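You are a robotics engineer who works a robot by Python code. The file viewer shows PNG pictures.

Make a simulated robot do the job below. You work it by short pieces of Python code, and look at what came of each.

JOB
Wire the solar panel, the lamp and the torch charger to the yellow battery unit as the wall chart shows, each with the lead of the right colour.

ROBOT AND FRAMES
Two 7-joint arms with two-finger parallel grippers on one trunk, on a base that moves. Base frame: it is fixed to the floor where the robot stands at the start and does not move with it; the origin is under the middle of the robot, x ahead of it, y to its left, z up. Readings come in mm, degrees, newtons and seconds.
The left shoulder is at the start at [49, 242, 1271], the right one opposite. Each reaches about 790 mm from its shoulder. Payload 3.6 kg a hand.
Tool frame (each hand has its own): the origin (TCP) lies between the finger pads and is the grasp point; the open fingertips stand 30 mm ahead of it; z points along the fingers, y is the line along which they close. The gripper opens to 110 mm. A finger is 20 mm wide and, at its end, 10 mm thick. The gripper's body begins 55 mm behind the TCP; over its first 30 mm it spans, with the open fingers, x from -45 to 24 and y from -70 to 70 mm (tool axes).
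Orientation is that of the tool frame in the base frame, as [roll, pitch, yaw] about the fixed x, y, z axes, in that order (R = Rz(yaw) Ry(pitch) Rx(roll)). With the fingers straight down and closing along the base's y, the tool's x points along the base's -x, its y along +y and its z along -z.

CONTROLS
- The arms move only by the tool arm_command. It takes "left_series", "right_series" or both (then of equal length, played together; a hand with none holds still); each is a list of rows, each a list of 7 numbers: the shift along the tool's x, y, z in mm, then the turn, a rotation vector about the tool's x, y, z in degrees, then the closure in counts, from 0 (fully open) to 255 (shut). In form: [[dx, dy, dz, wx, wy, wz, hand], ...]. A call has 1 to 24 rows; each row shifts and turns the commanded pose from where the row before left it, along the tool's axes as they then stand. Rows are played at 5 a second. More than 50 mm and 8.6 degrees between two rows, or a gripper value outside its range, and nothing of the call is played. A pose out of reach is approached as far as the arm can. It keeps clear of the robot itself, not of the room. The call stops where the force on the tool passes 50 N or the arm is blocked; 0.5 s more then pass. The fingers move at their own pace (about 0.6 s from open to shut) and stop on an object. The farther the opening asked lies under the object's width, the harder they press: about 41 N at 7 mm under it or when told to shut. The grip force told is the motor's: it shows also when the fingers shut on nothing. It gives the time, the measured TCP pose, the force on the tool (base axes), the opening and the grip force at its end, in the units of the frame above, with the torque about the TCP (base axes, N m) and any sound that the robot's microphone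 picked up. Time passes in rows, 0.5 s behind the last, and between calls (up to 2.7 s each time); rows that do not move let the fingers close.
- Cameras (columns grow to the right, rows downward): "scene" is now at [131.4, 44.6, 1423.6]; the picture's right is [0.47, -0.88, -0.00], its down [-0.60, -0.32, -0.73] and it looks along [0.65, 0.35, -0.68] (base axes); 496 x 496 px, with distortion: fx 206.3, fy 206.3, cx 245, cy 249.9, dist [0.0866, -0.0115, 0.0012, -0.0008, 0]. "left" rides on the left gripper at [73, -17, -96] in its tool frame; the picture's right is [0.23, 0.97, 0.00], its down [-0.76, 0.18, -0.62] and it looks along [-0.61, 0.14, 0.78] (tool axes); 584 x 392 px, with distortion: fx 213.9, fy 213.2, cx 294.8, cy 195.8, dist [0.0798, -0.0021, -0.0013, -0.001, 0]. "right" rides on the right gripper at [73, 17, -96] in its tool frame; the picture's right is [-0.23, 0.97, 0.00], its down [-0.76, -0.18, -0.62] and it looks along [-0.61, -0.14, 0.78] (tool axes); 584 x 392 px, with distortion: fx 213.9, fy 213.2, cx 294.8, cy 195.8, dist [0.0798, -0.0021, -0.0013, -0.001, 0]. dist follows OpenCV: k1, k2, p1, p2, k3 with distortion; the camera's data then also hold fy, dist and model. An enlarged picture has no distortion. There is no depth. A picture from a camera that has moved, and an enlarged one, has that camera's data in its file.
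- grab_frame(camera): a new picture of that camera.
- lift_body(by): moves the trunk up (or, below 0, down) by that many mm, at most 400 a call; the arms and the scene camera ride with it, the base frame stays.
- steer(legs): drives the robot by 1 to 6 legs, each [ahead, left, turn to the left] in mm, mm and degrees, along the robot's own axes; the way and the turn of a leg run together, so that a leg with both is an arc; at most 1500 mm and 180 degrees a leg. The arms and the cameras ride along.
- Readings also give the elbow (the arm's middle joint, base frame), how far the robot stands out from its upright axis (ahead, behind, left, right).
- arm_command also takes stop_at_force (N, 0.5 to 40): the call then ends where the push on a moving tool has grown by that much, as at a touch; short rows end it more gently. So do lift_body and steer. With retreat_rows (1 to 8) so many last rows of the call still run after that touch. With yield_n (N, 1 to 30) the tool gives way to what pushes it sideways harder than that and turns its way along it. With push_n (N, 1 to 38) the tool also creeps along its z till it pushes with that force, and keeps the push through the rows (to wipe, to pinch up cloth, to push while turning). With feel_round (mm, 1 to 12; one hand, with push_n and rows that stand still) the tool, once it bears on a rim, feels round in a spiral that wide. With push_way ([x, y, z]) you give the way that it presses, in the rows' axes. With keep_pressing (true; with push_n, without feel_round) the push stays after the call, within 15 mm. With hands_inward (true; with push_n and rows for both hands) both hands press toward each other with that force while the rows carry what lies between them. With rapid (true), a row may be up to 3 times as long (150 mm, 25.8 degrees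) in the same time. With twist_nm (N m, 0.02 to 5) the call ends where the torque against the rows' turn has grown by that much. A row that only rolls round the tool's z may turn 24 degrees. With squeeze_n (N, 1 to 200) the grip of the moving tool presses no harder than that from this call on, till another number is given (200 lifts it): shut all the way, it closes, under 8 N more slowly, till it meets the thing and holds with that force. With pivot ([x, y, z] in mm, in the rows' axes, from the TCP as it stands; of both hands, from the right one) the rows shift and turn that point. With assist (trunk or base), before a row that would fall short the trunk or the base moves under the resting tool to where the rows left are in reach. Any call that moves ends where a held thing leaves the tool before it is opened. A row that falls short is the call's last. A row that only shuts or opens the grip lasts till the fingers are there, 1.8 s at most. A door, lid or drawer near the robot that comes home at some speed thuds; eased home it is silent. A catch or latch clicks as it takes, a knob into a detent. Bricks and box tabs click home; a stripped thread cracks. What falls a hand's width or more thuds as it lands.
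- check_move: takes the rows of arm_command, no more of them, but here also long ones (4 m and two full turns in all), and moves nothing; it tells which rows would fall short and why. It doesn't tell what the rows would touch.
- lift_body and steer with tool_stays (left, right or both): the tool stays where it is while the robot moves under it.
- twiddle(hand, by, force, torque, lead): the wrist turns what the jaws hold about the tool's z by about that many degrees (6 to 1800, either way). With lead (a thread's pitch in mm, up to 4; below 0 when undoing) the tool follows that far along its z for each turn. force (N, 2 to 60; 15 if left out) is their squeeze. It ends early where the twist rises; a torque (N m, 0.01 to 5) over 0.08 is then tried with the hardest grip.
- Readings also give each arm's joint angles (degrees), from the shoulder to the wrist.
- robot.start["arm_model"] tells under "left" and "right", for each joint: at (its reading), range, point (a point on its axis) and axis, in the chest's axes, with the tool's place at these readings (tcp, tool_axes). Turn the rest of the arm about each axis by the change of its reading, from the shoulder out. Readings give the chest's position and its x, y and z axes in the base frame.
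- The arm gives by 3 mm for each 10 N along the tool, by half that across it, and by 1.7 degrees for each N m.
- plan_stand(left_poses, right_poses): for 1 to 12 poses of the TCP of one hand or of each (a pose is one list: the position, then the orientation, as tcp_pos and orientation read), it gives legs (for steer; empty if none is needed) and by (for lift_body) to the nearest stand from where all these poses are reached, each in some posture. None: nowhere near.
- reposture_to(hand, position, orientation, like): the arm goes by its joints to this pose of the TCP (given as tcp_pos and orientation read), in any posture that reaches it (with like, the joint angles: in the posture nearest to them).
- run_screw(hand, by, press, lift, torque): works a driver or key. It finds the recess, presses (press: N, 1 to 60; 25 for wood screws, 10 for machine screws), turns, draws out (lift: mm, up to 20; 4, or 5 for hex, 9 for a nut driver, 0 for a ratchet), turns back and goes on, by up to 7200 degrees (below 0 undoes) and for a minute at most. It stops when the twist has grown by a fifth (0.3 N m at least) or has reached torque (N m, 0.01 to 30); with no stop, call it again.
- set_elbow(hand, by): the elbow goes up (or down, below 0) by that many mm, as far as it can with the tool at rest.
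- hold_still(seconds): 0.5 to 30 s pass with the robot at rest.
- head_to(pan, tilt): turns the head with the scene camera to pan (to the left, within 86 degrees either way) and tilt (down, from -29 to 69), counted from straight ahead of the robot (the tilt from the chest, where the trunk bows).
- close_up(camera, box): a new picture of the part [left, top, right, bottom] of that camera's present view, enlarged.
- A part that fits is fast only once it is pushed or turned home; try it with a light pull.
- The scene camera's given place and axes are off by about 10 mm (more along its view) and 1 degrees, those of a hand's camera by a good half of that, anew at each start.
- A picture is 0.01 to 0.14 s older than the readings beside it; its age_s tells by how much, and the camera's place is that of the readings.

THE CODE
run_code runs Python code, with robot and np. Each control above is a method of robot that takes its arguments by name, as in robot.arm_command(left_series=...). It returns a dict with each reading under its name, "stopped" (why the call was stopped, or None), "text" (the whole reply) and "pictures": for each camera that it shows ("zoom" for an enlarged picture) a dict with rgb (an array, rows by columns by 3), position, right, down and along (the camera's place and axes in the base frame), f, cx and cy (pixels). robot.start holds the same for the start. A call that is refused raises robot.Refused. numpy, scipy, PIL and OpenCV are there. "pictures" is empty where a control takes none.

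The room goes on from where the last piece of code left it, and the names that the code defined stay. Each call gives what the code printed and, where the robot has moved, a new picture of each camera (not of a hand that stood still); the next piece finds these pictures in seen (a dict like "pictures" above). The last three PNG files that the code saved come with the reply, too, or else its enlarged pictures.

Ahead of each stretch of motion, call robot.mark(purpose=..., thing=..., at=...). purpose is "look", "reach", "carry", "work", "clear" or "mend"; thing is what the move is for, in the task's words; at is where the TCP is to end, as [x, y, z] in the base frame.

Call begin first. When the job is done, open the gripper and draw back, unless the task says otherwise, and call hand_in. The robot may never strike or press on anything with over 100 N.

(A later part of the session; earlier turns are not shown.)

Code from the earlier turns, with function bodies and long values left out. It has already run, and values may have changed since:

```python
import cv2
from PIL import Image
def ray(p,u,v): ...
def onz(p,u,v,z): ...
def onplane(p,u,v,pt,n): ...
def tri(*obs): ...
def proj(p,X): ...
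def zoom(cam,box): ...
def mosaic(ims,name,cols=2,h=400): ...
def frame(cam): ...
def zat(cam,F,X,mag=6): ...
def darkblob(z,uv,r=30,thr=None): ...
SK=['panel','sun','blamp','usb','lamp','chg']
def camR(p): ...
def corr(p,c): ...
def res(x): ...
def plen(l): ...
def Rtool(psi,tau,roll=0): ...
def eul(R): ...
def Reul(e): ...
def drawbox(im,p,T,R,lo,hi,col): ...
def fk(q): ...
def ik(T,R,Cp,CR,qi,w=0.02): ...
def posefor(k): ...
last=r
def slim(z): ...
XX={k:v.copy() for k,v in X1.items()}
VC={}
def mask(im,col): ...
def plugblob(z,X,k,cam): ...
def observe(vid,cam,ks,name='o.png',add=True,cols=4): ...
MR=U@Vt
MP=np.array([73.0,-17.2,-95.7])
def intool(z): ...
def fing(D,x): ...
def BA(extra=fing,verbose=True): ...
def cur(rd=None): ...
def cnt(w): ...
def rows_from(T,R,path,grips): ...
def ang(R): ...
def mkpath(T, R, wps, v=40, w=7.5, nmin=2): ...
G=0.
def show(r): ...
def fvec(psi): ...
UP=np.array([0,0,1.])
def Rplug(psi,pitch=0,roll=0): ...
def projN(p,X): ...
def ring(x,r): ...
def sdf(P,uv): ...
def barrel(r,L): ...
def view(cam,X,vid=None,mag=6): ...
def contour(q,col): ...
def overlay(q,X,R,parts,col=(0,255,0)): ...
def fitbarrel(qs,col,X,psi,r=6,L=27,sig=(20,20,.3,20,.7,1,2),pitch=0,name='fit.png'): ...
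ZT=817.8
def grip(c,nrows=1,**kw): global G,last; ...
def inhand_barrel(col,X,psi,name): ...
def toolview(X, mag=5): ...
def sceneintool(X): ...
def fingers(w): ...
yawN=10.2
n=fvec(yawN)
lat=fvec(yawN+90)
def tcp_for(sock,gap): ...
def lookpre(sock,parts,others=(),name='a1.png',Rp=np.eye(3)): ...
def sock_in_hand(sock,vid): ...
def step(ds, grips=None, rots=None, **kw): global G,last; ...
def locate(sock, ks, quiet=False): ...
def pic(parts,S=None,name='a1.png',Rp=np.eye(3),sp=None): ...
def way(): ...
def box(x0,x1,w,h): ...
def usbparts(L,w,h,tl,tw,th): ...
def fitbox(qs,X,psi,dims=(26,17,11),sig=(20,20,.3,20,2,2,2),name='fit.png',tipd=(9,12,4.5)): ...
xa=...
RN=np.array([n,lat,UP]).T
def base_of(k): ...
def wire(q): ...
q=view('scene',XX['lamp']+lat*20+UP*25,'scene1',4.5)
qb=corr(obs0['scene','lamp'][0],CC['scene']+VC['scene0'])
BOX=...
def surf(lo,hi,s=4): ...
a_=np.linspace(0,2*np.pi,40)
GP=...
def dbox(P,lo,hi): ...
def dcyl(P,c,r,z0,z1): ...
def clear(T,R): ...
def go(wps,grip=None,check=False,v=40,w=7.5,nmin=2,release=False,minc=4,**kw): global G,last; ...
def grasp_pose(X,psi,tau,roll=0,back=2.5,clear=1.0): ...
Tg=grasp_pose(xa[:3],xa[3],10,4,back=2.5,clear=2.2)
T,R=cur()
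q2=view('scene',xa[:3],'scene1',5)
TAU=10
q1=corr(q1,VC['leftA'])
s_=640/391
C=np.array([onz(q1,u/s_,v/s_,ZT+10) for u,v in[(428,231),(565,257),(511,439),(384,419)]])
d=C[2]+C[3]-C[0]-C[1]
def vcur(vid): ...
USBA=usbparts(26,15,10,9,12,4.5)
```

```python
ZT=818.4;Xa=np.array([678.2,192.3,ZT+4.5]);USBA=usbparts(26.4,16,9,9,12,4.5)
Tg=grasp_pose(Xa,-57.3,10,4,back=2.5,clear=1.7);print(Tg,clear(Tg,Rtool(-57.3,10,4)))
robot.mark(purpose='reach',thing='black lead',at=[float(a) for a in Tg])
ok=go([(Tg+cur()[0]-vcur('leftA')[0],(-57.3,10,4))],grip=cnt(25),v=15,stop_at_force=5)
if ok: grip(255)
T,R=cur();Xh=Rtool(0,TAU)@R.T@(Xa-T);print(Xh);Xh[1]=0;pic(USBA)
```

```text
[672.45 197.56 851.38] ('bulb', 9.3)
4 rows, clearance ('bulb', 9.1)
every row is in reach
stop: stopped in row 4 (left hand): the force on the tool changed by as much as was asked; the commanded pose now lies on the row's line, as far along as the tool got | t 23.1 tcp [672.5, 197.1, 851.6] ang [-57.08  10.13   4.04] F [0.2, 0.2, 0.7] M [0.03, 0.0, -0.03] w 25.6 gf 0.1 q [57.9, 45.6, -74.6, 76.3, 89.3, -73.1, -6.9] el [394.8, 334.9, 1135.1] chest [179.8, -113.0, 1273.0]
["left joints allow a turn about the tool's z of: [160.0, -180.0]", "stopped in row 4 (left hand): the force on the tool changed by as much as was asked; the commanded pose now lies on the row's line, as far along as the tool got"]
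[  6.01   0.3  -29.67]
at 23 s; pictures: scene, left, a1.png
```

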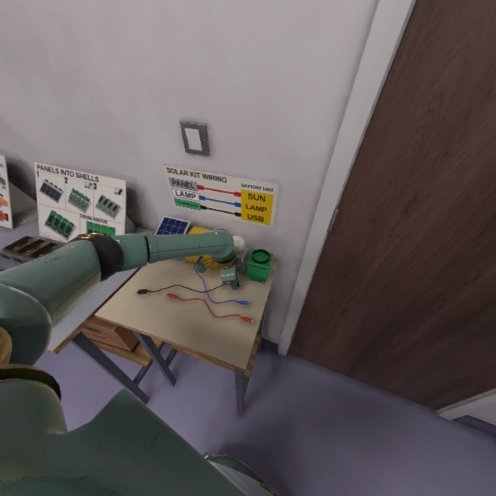

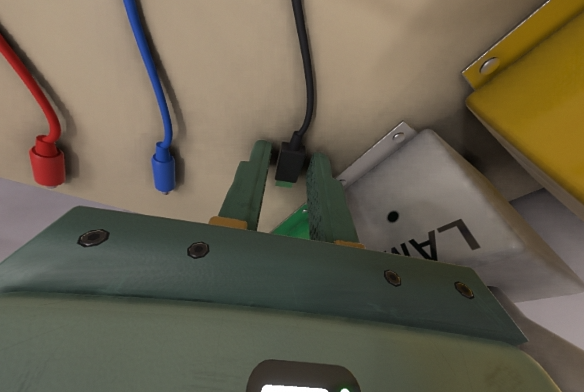

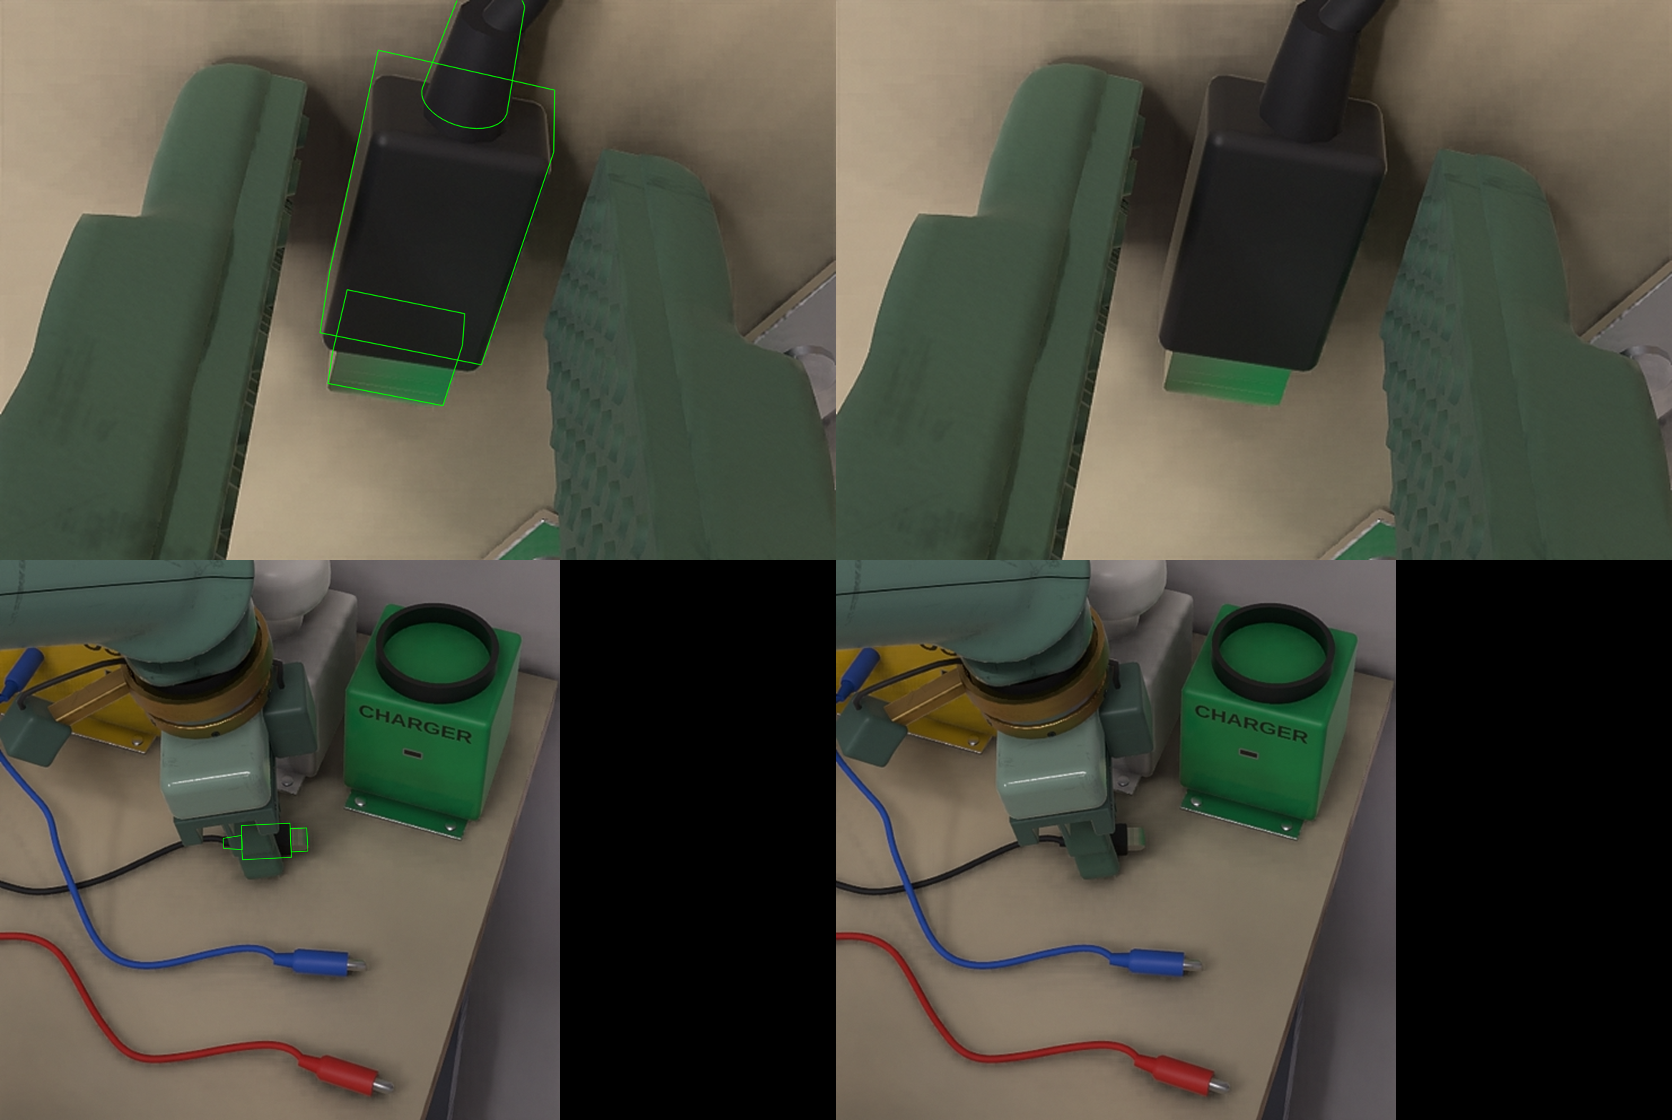

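```python
grip(255)
Xh=np.array([6.2,0,-28.3]);pic(USBA)
```

```text
stop: None | t 23.6 tcp [672.1, 196.6, 851.4] ang [-57.08  10.13   4.04] F [-0.2, 0.0, 0.4] M [0.01, -0.03, 0.0] w 14.9 gf 40.7 q [57.8, 45.6, -74.6, 76.5, 89.2, -73.0, -6.8] el [391.9, 333.1, 1136.7] chest [179.9, -113.0, 1273.0]
['left_mean force: [0.19, 0.0, 0.54]', "left joints allow a turn about the tool's z of: [160.0, -180.0]"]
at 24 s; pictures: scene, left, a1.png
```

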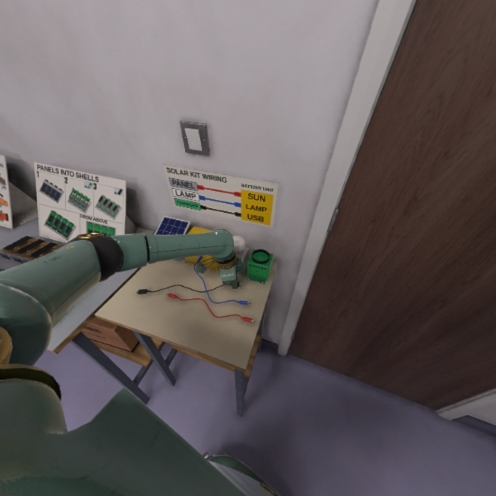

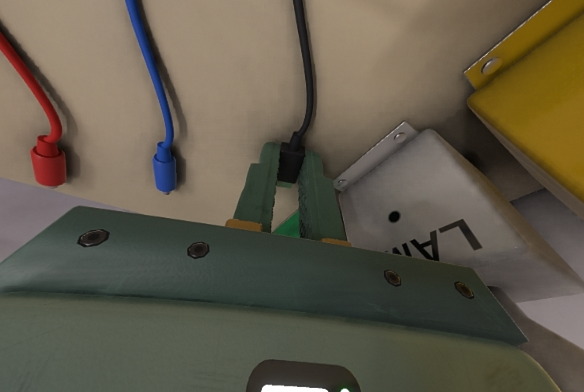

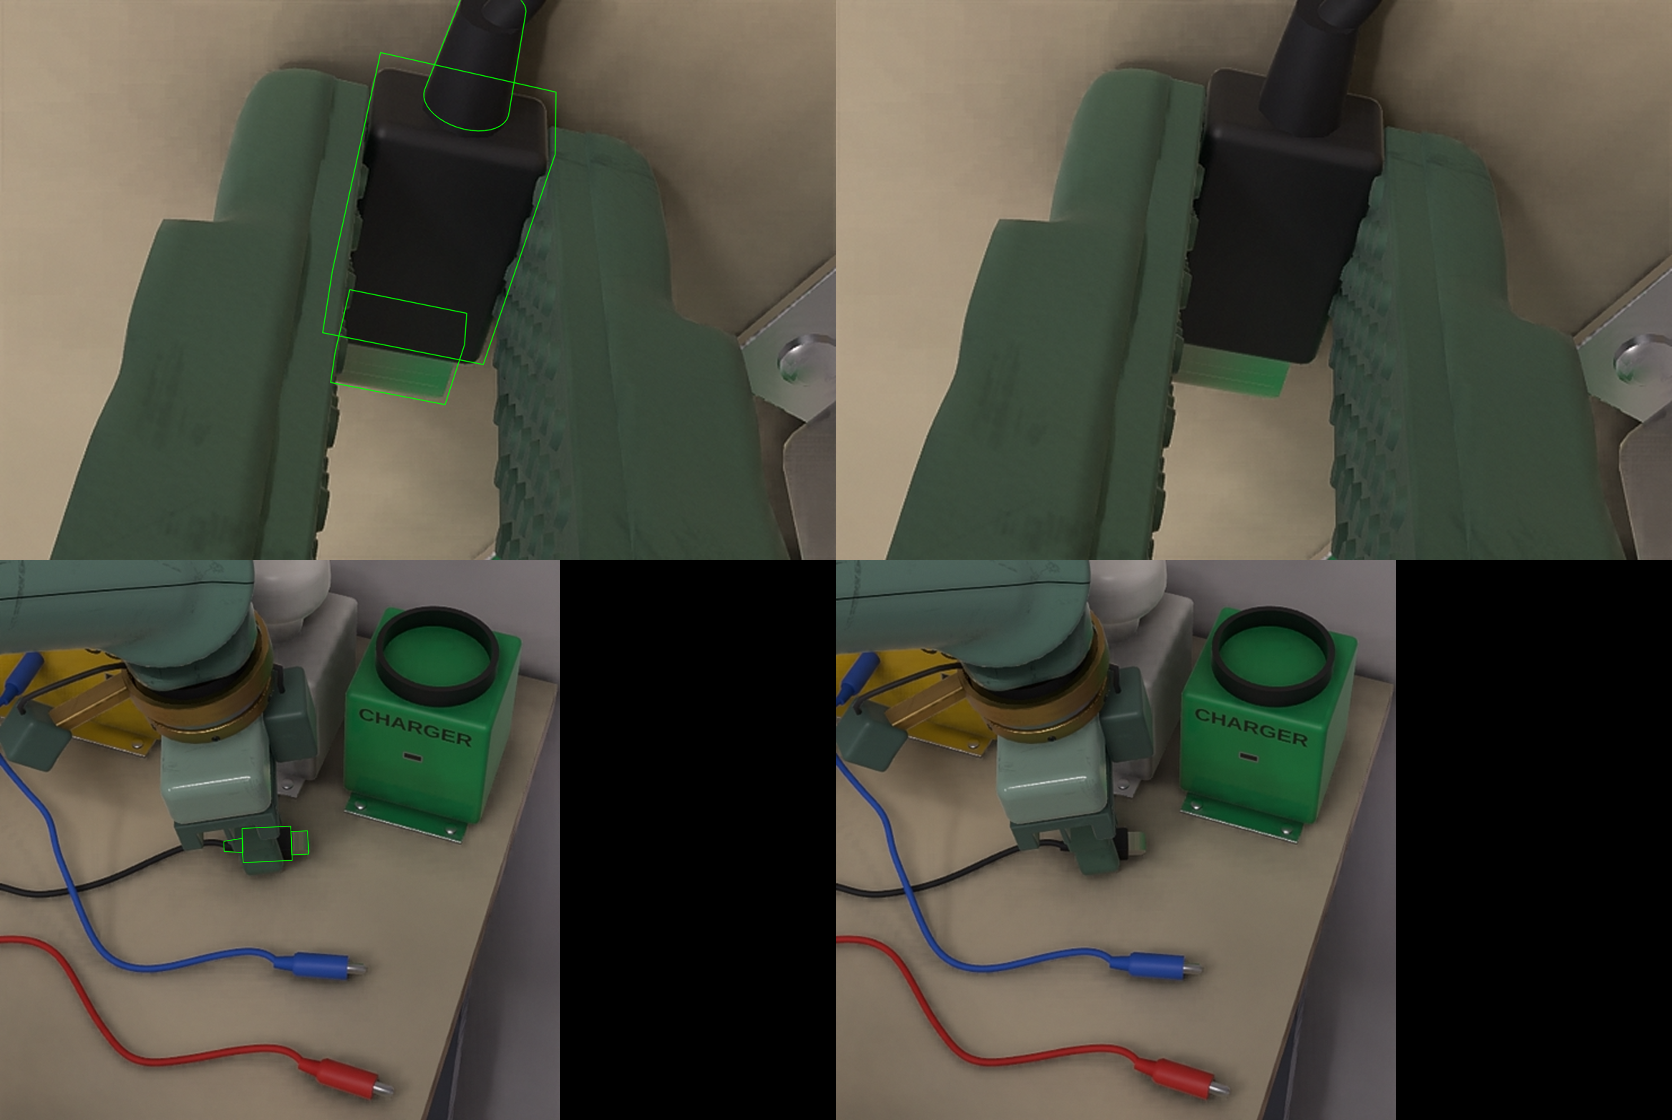

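```python
tip=Xh+[22,0,0];T,R=cur();Tp=tcp_for('usb',8)
robot.mark(purpose='carry',thing='black lead to USB socket of the battery unit',at=[float(a) for a in Tp])
ok=go([(T+UP*16-n*7+lat*8,(-48,10,3)),(Tp-n*16-lat*20,(-5,10,0)),(Tp,(yawN,10,0))],v=25)
S,ob=locate('usb',['lamp','chg','sun']);pic(USBA,S,sp=box(0,.01,12.5,5))
```

```text
10 rows, clearance ('bulb', 11.7)
every row is in reach
stop: None | t 26.0 tcp [673.4, 304.2, 892.9] ang [10.2 10.1 -0. ] F [0.4, 0.6, 0.1] M [0.01, 0.01, -0.01] w 14.9 gf 40.9 q [60.2, 54.7, -72.3, 76.0, 90.0, -78.0, 54.6] el [370.9, 369.9, 1165.3] chest [179.9, -112.8, 1273.0]
["left joints allow a turn about the tool's z of: [220.0, -110.0]"]
err [-0.47  1.3   0.35] [-0.04  0.16  0.03]
socket in hand [ 38.66  -0.1  -31.14] minus tip [10.46 -0.1  -2.84] normal deg [ 0.14 -0.26] res [18.97  0.6  -1.41  0.16 -0.24 -0.69 -0.25  0.59 -4.64  0.19 -3.17 -2.13]
at 26 s; pictures: scene, left, a1.png
```

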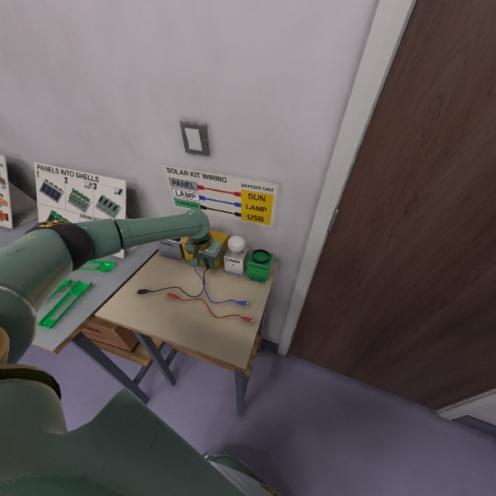

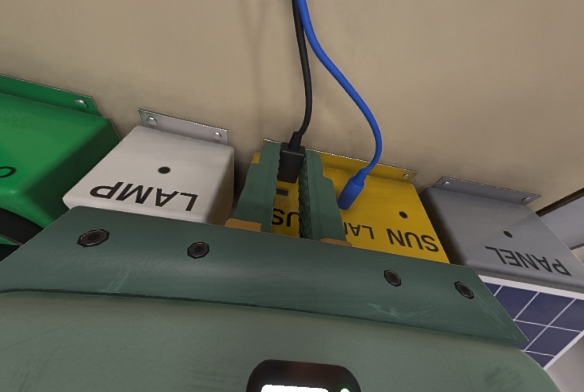

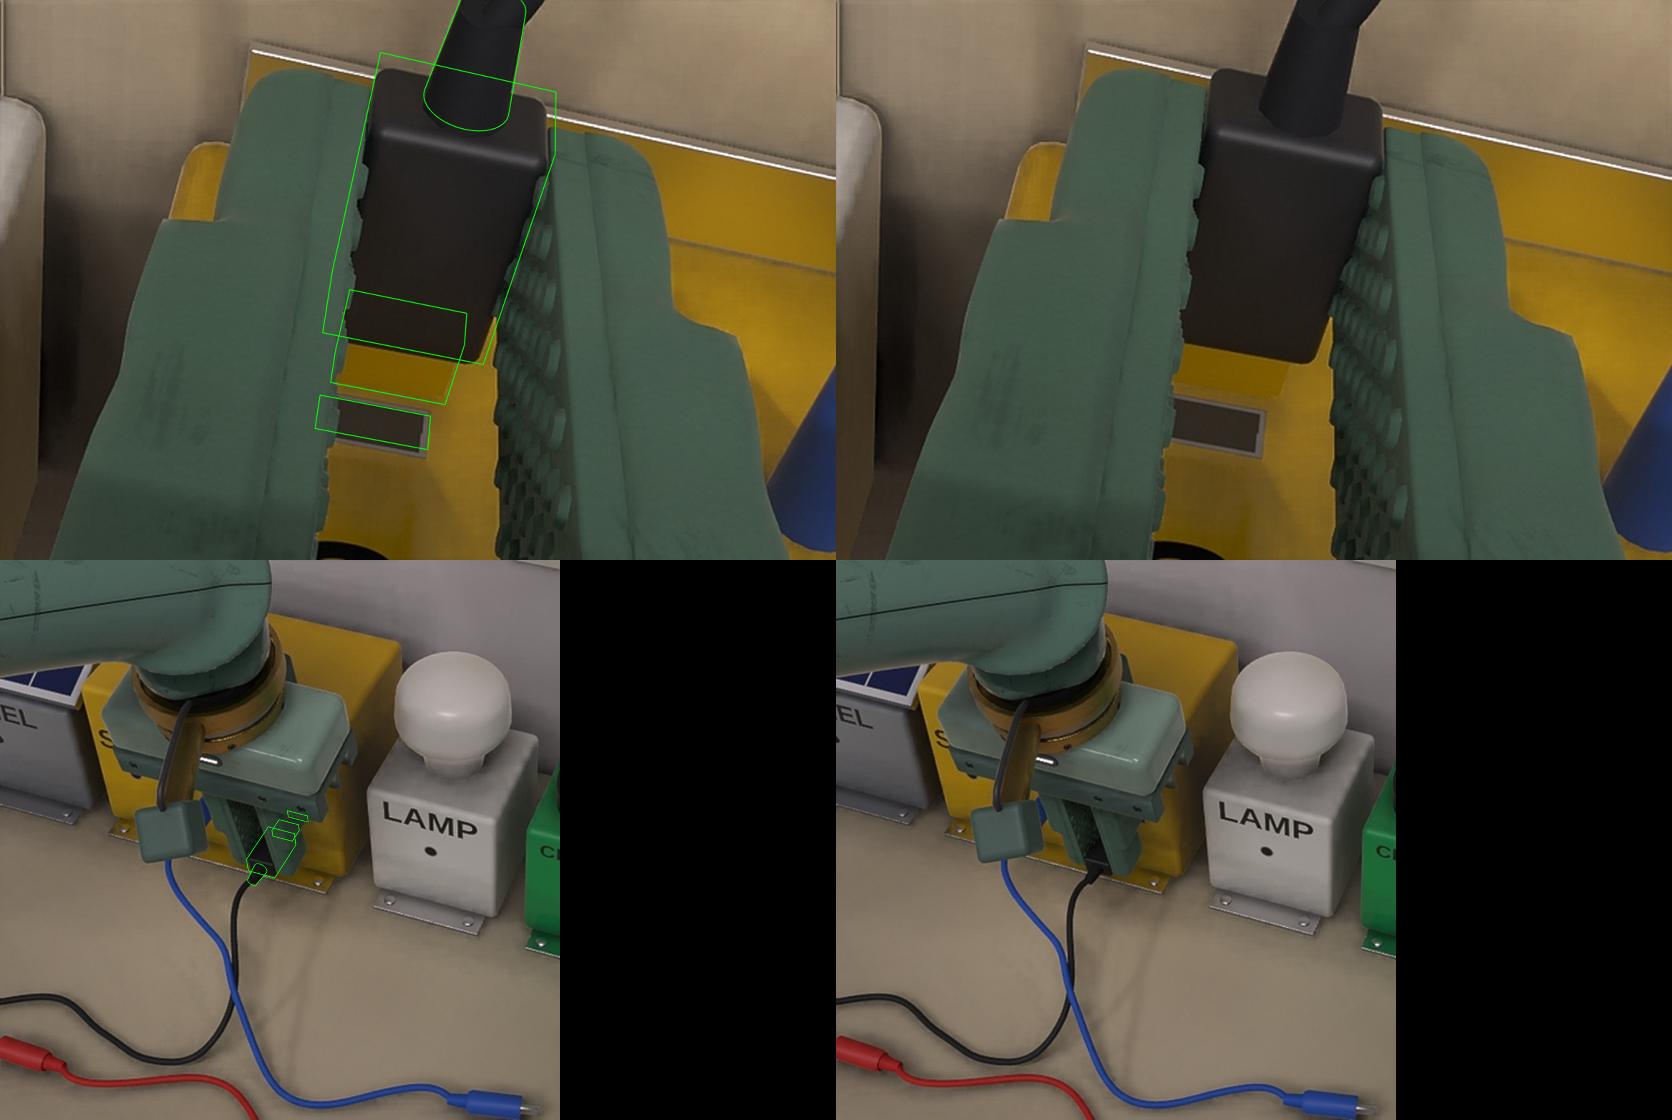

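```python
S,ob=locate('usb',['lamp','panel','sun'])
q1=toolview(Xh+[9,0,0],6)
def big(q,name,s=3,gam=.6,lines=()):
    im=cv2.resize((255*(q['rgb']/255.)**gam).astype(np.uint8),None,fx=s,fy=s,interpolation=cv2.INTER_CUBIC)
    for a,b in lines:
        uv=(projN(q,np.array([a,b]))+.5)*s-.5;cv2.line(im,*[tuple(int(round(c*16)) for c in p) for p in uv],(0,255,0),1,cv2.LINE_AA,4)
    Image.fromarray(im).save(name)
big(q1,'b.png')
```

```text
socket in hand [ 36.93  -1.57 -29.16] minus tip [ 8.73 -1.57 -0.86] normal deg [ 0.08 -0.22] res [-0.14  0.09 -0.08  0.04  0.3  -0.06  0.44  0.43 -1.18 -0.07  0.07 -0.07]
at 26 s; pictures: b.png
```

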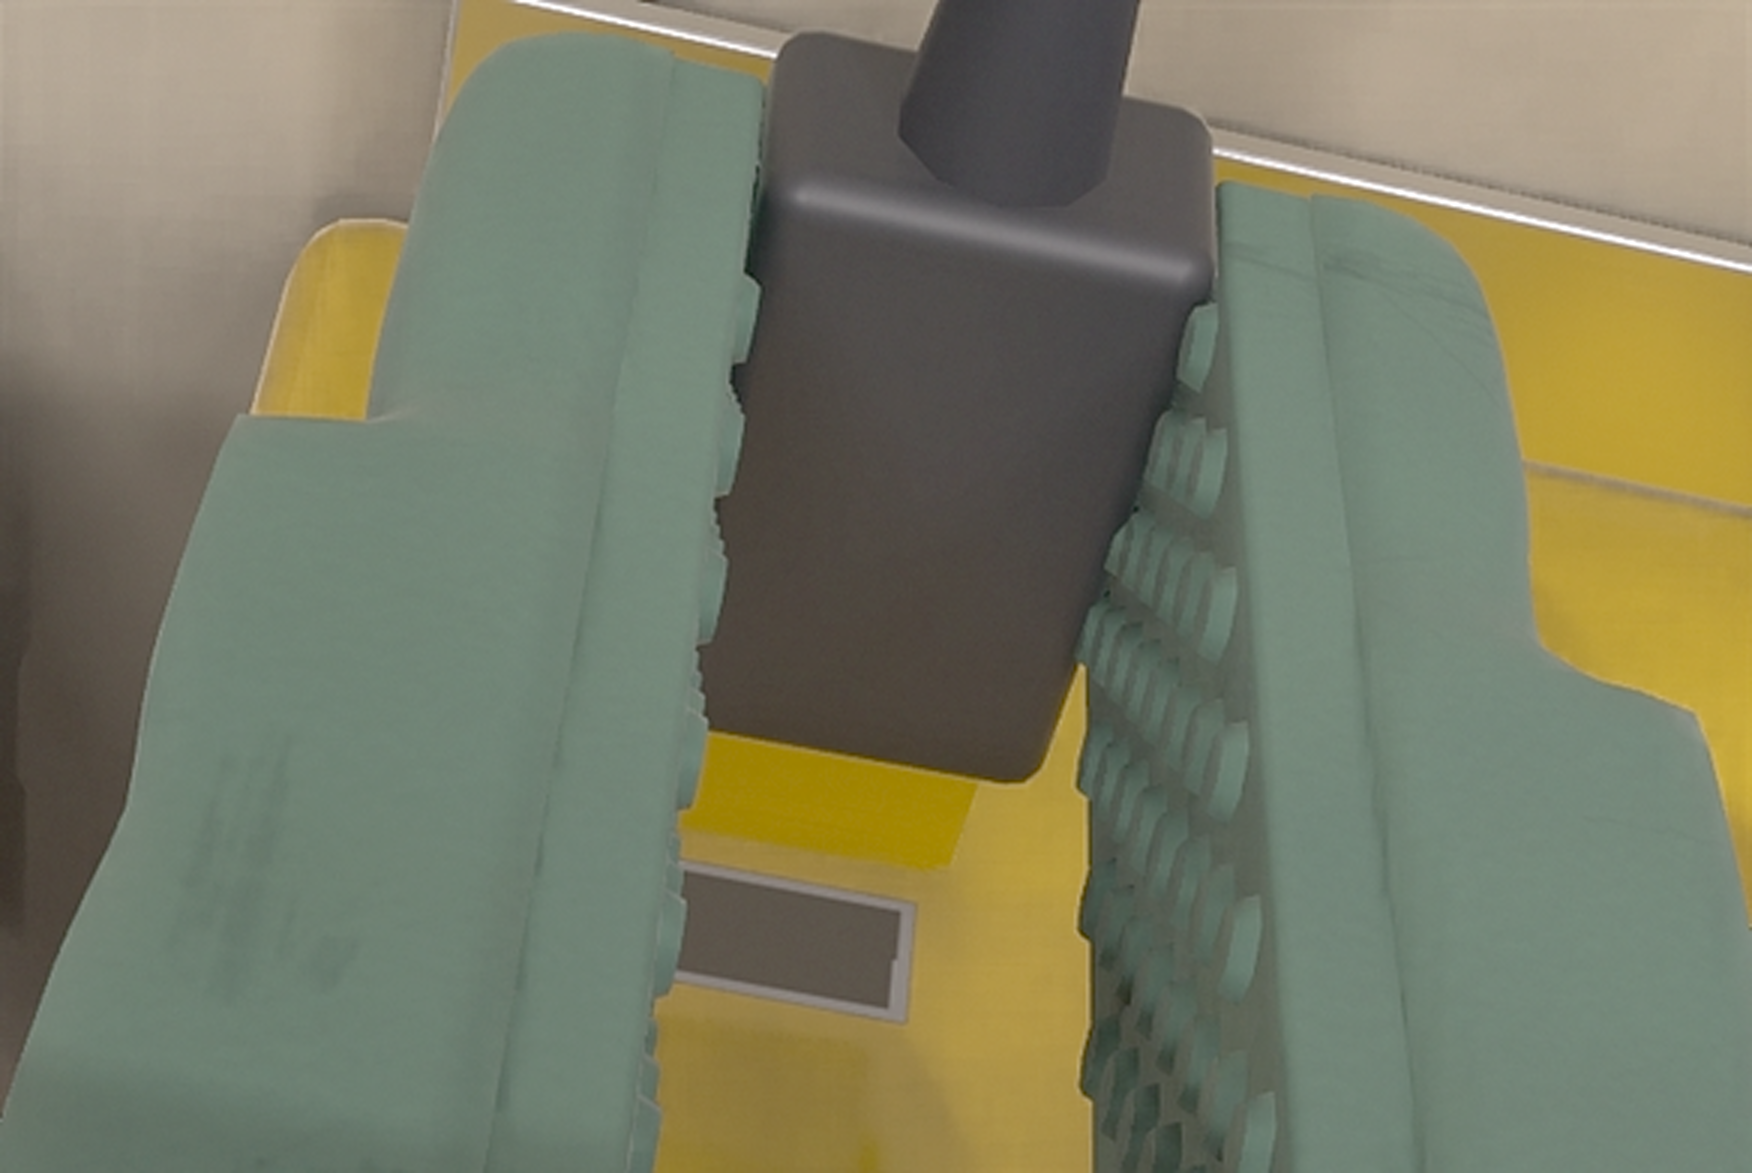

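```python
def px(q,u,v,x,s=3): return onplane(q,(u+.5)/s-.5,(v+.5)/s-.5,[x,0,0],np.array([1.,0,0]))
def edge(q,a,b,x,nm=''):
    A,B=px(q,*a,x),px(q,*b,x);print(nm,A,B,'roll',round(np.degrees(np.arctan2(B[2]-A[2],B[1]-A[1])),2))
edge(q1,(708,731),(1010,783),19,'front top');edge(q1,(810,32),(1185,110),-6.6,'rear bottom');edge(q1,(803,193),(1185,271),-6.6,'rear top');edge(q1,(682,823),(935,868),27.5,'tip')
edge(q1,(676,981),(906,1023),36.9,'sock top');edge(q1,(682,860),(916,905),36.9,'sock bottom');edge(q1,(888,1007),(901,911),36.9,'sock side');edge(q1,(948,866),(948,866),27.5,'tip side')
```

```text
front top [ 19.    -5.42 -22.6 ] [ 19.     6.31 -23.  ] roll -1.95
rear bottom [ -6.6   -7.09 -31.24] [ -6.6    6.26 -31.59] roll -1.5
rear top [ -6.6   -6.58 -22.3 ] [ -6.6    6.42 -22.58] roll -1.23
tip [ 27.5   -5.34 -25.75] [ 27.5    5.02 -25.97] roll -1.2
sock top [ 36.9   -4.04 -25.71] [ 36.9    5.81 -25.77] roll -0.36
sock bottom [ 36.9   -4.5  -32.59] [ 36.9    5.8  -32.59] roll 0.02
sock side [ 36.9    4.98 -26.47] [ 36.9    5.17 -32.07] roll -88.09
tip side [ 27.5    5.54 -26.22] [ 27.5    5.54 -26.22] roll 0.0
at 26 s; pictures: none, as the robot has not moved
```

```python
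Xh=np.array([6.3,-.2,-27.6]);tip=Xh+[22,0,0];RP=Rplug(0,0,-1.5)
robot.mark(purpose='work',thing='black lead into USB socket of the battery unit',at=[float(a) for a in tcp_for('usb',-9)])
step([(4,-1.8,-1.5),(3.6,0,0)],rots=[(1.3,0,0),(0,0,0)],stop_at_force=4)
S,ob=locate('usb',['lamp','panel','sun']);pic(USBA,S,sp=box(0,.01,13,5.5),Rp=RP)
```

```text
stop: None | t 26.7 tcp [681.6, 303.3, 891.2] ang [10.12  9.6   1.28] F [-1.6, -1.5, -1.2] M [0.0, 0.03, 0.03] w 14.9 gf 41.0 q [61.0, 52.5, -72.7, 73.0, 89.7, -79.4, 54.3] el [379.6, 364.1, 1161.2] chest [180.1, -113.0, 1273.0]
["left joints allow a turn about the tool's z of: [220.0, -110.0]"]
socket in hand [ 29.76   0.28 -26.13] minus tip [1.46 0.48 1.47] normal deg [0.1  0.37] res [-0.2  -0.1  -0.2   0.2   0.32  0.03 -0.52  0.84 -1.07 -0.15 -0.27  0.33]
at 27 s; pictures: scene, left, a1.png
```

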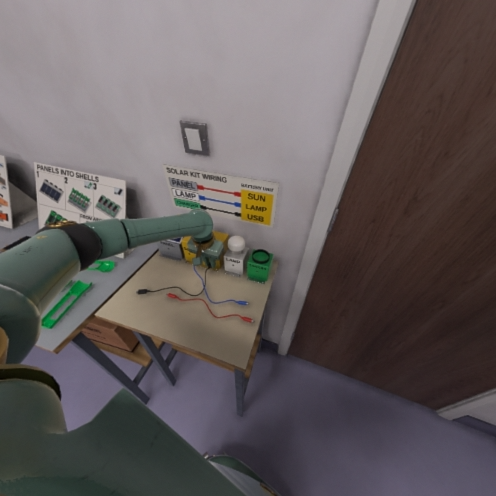

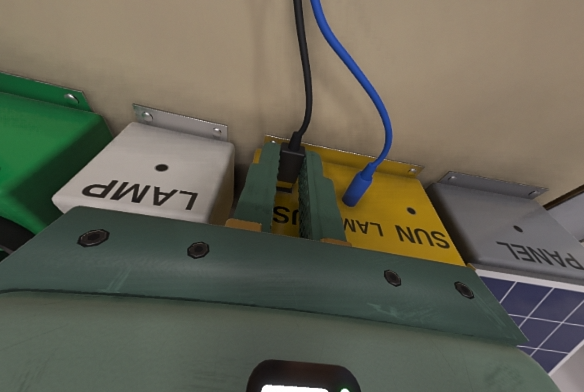

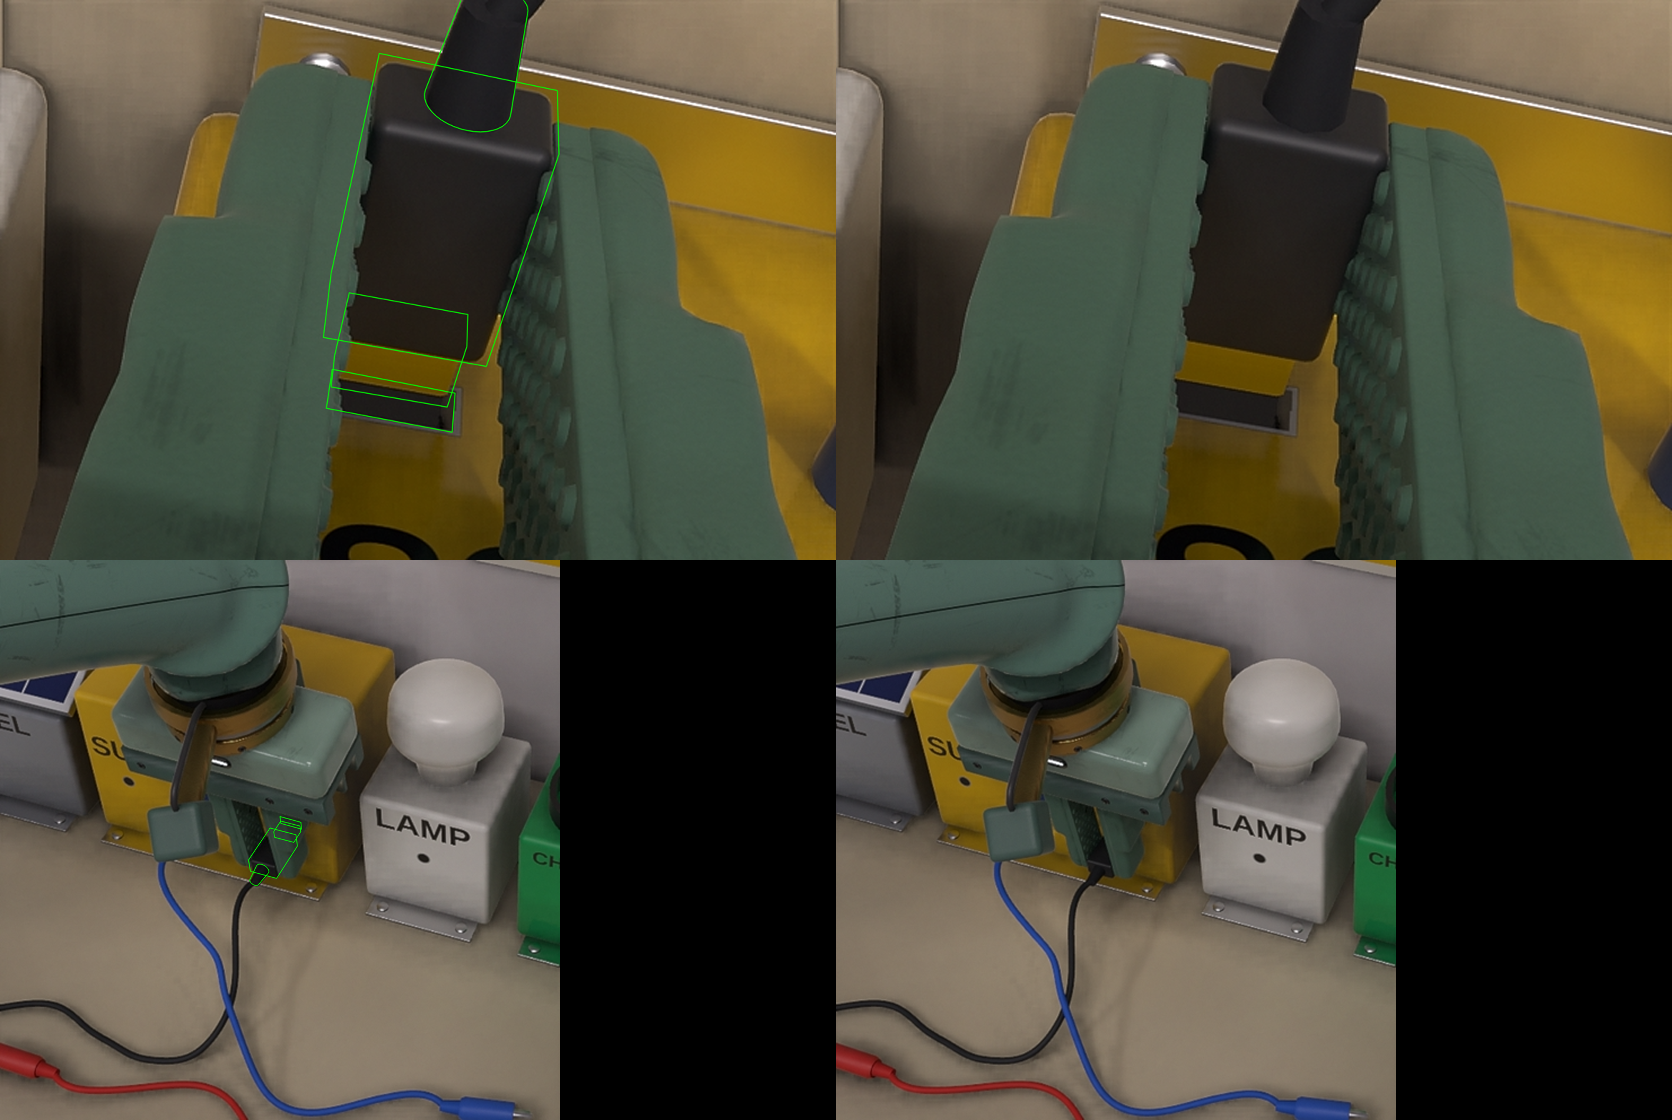

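```python
step([(.3,.4,1.6),(2,0,0),(2,0,0),(2,0,0)],stop_at_force=6)
S,ob=locate('usb',['lamp','panel','sun']);pic(USBA,S,sp=box(0,.01,13,5.5),Rp=RP)
```

```text
stop: stopped in row 3 (left hand): the force on the tool changed by as much as was asked; the commanded pose now lies on the row's line, as far along as the tool got | t 27.7 tcp [681.7, 303.6, 891.9] ang [10.27 10.3   1.48] F [0.4, -0.2, 0.8] M [0.02, -0.03, -0.01] w 14.9 gf 40.9 q [61.1, 52.7, -72.6, 73.6, 89.2, -79.2, 54.8] el [379.7, 363.4, 1160.9] chest [180.0, -112.8, 1273.0]
["left joints allow a turn about the tool's z of: [220.0, -110.0]", "stopped in row 3 (left hand): the force on the tool changed by as much as was asked; the commanded pose now lies on the row's line, as far along as the tool got"]
socket in hand [ 28.62  -0.68 -28.66] minus tip [ 0.32 -0.48 -1.06] normal deg [ 0.08 -0.15] res [-0.19  0.41  0.15 -0.14 -0.1  -0.33 -1.   -0.42 -0.82  0.17 -0.02 -0.87]
at 28 s; pictures: scene, a1.png
```

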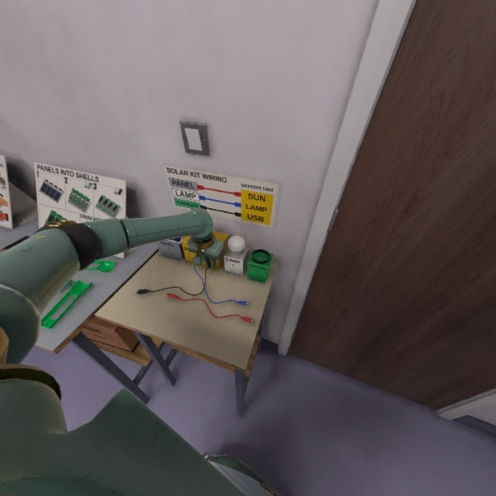

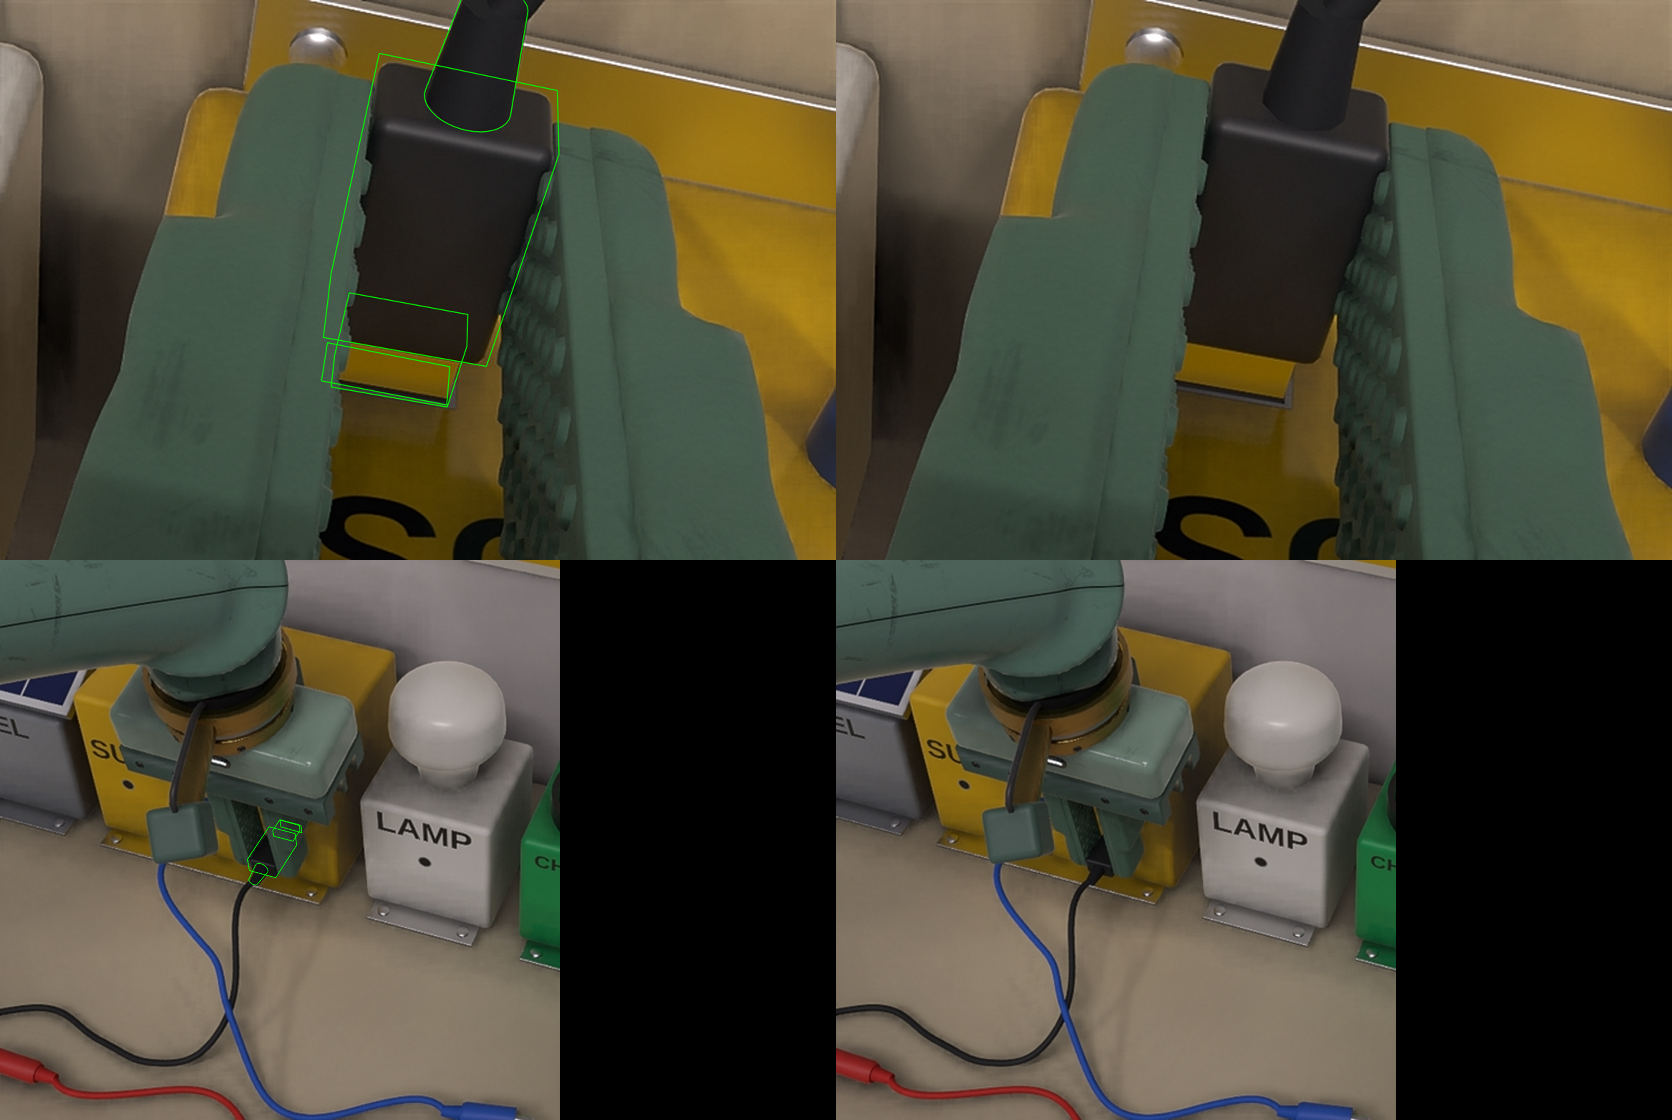

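```python
step([(0,0,0)]*4,push_n=18,push_way=way(),feel_round=2.5)
S,ob=locate('usb',['lamp','panel','sun']);pic(USBA,S,sp=box(0,.01,13,5.5),Rp=RP)
```

```text
stop: stopped in row 4 (left hand): it sank and bears again, or is held from two sides; the commanded pose is now the measured one | t 32.0 tcp [692.0, 307.1, 895.5] ang [9.62 3.2  0.4 ] F [-5.6, 0.2, 3.4] M [0.05, 0.01, 0.02] w 14.9 gf 41.0 q [64.2, 46.9, -71.8, 61.1, 98.1, -87.4, 48.6] el [407.0, 336.2, 1161.7] chest [179.6, -112.1, 1273.3]
['left_mean force: [-8.22, -1.25, 2.0]', "left joints allow a turn about the tool's z of: [220.0, -120.0]", 'the left tool went since the first touch: [9.4, 2.0, 2.8]', 'heard: snap', 'stopped in row 4 (left hand): it sank and bears again, or is held from two sides; the commanded pose is now the measured one']
socket in hand [ 21.1   -0.2  -29.22] minus tip [-7.2   0.   -1.62] normal deg [0.51 6.77] res [-0.1  -0.18 -0.39  0.06  0.53 -0.05  0.06 -1.66  0.05  0.22 -0.38  0.17]
at 32 s; pictures: scene, left, a1.png
```

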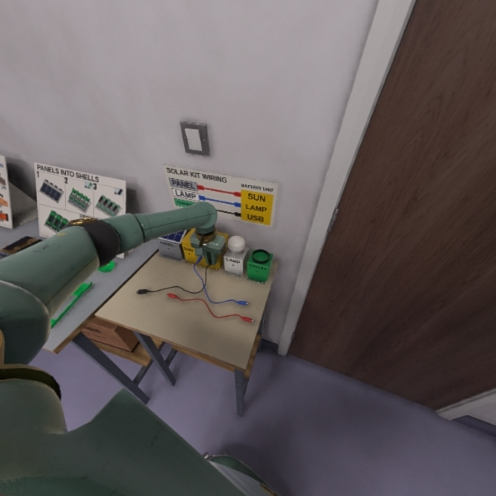

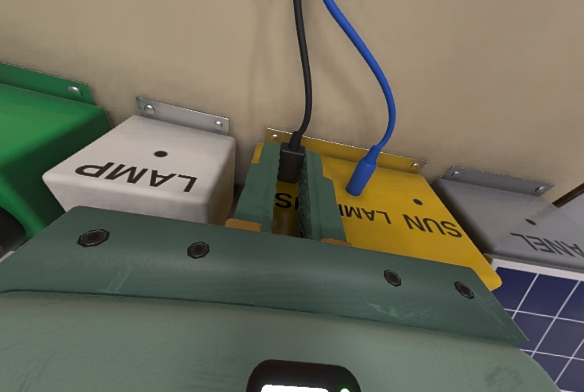

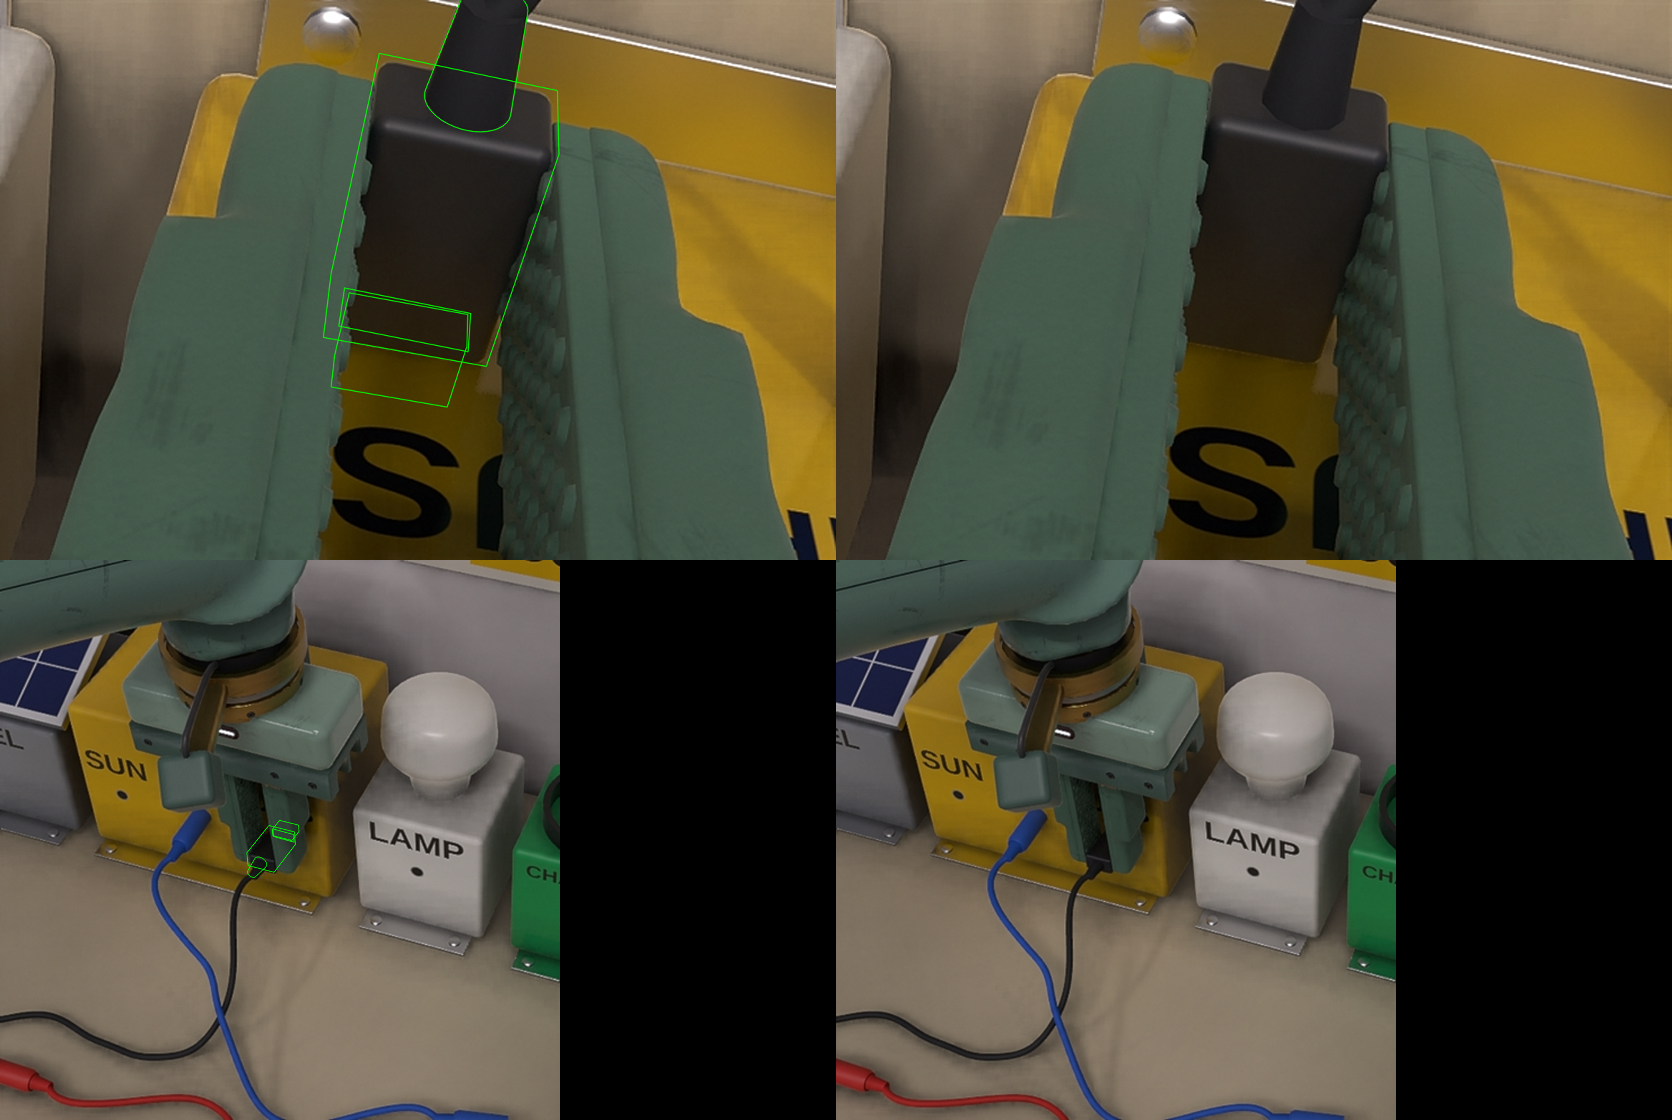

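```python
print(clear(*cur()))
pv=[float(a) for a in Rtool(0,TAU).T@[22,0,-29]]
step([(.8,0,.2)]*3+[(0,0,0)]*2,rots=[(.2,-2,0)]*3+[(0,0,0)]*2,pivot=pv,stop_at_force=20)
S,ob=locate('usb',['lamp','panel','sun']);pic(USBA,S,sp=box(0,.01,13,5.5),Rp=RP)
```

```text
('bulb', 9.5)
stop: None | t 33.2 tcp [689.1, 305.2, 893.0] ang [9.57 8.7  1.09] F [-9.8, -1.8, 1.7] M [-0.06, 0.2, 0.04] w 14.9 gf 41.1 q [62.0, 50.3, -71.8, 68.5, 91.6, -80.9, 51.1] el [389.6, 351.4, 1157.6] chest [179.2, -112.3, 1273.3]
['left_mean force: [-9.06, -1.69, 2.54]', "left joints allow a turn about the tool's z of: [220.0, -120.0]"]
socket in hand [ 20.95  -0.26 -28.8 ] minus tip [-7.35 -0.06 -1.2 ] normal deg [0.78 1.33] res [-0.24  0.4  -0.12 -0.3   0.19 -0.22 -1.66 -0.99 -0.15  0.29 -0.34 -1.21]
at 33 s; pictures: scene, left, a1.png
```

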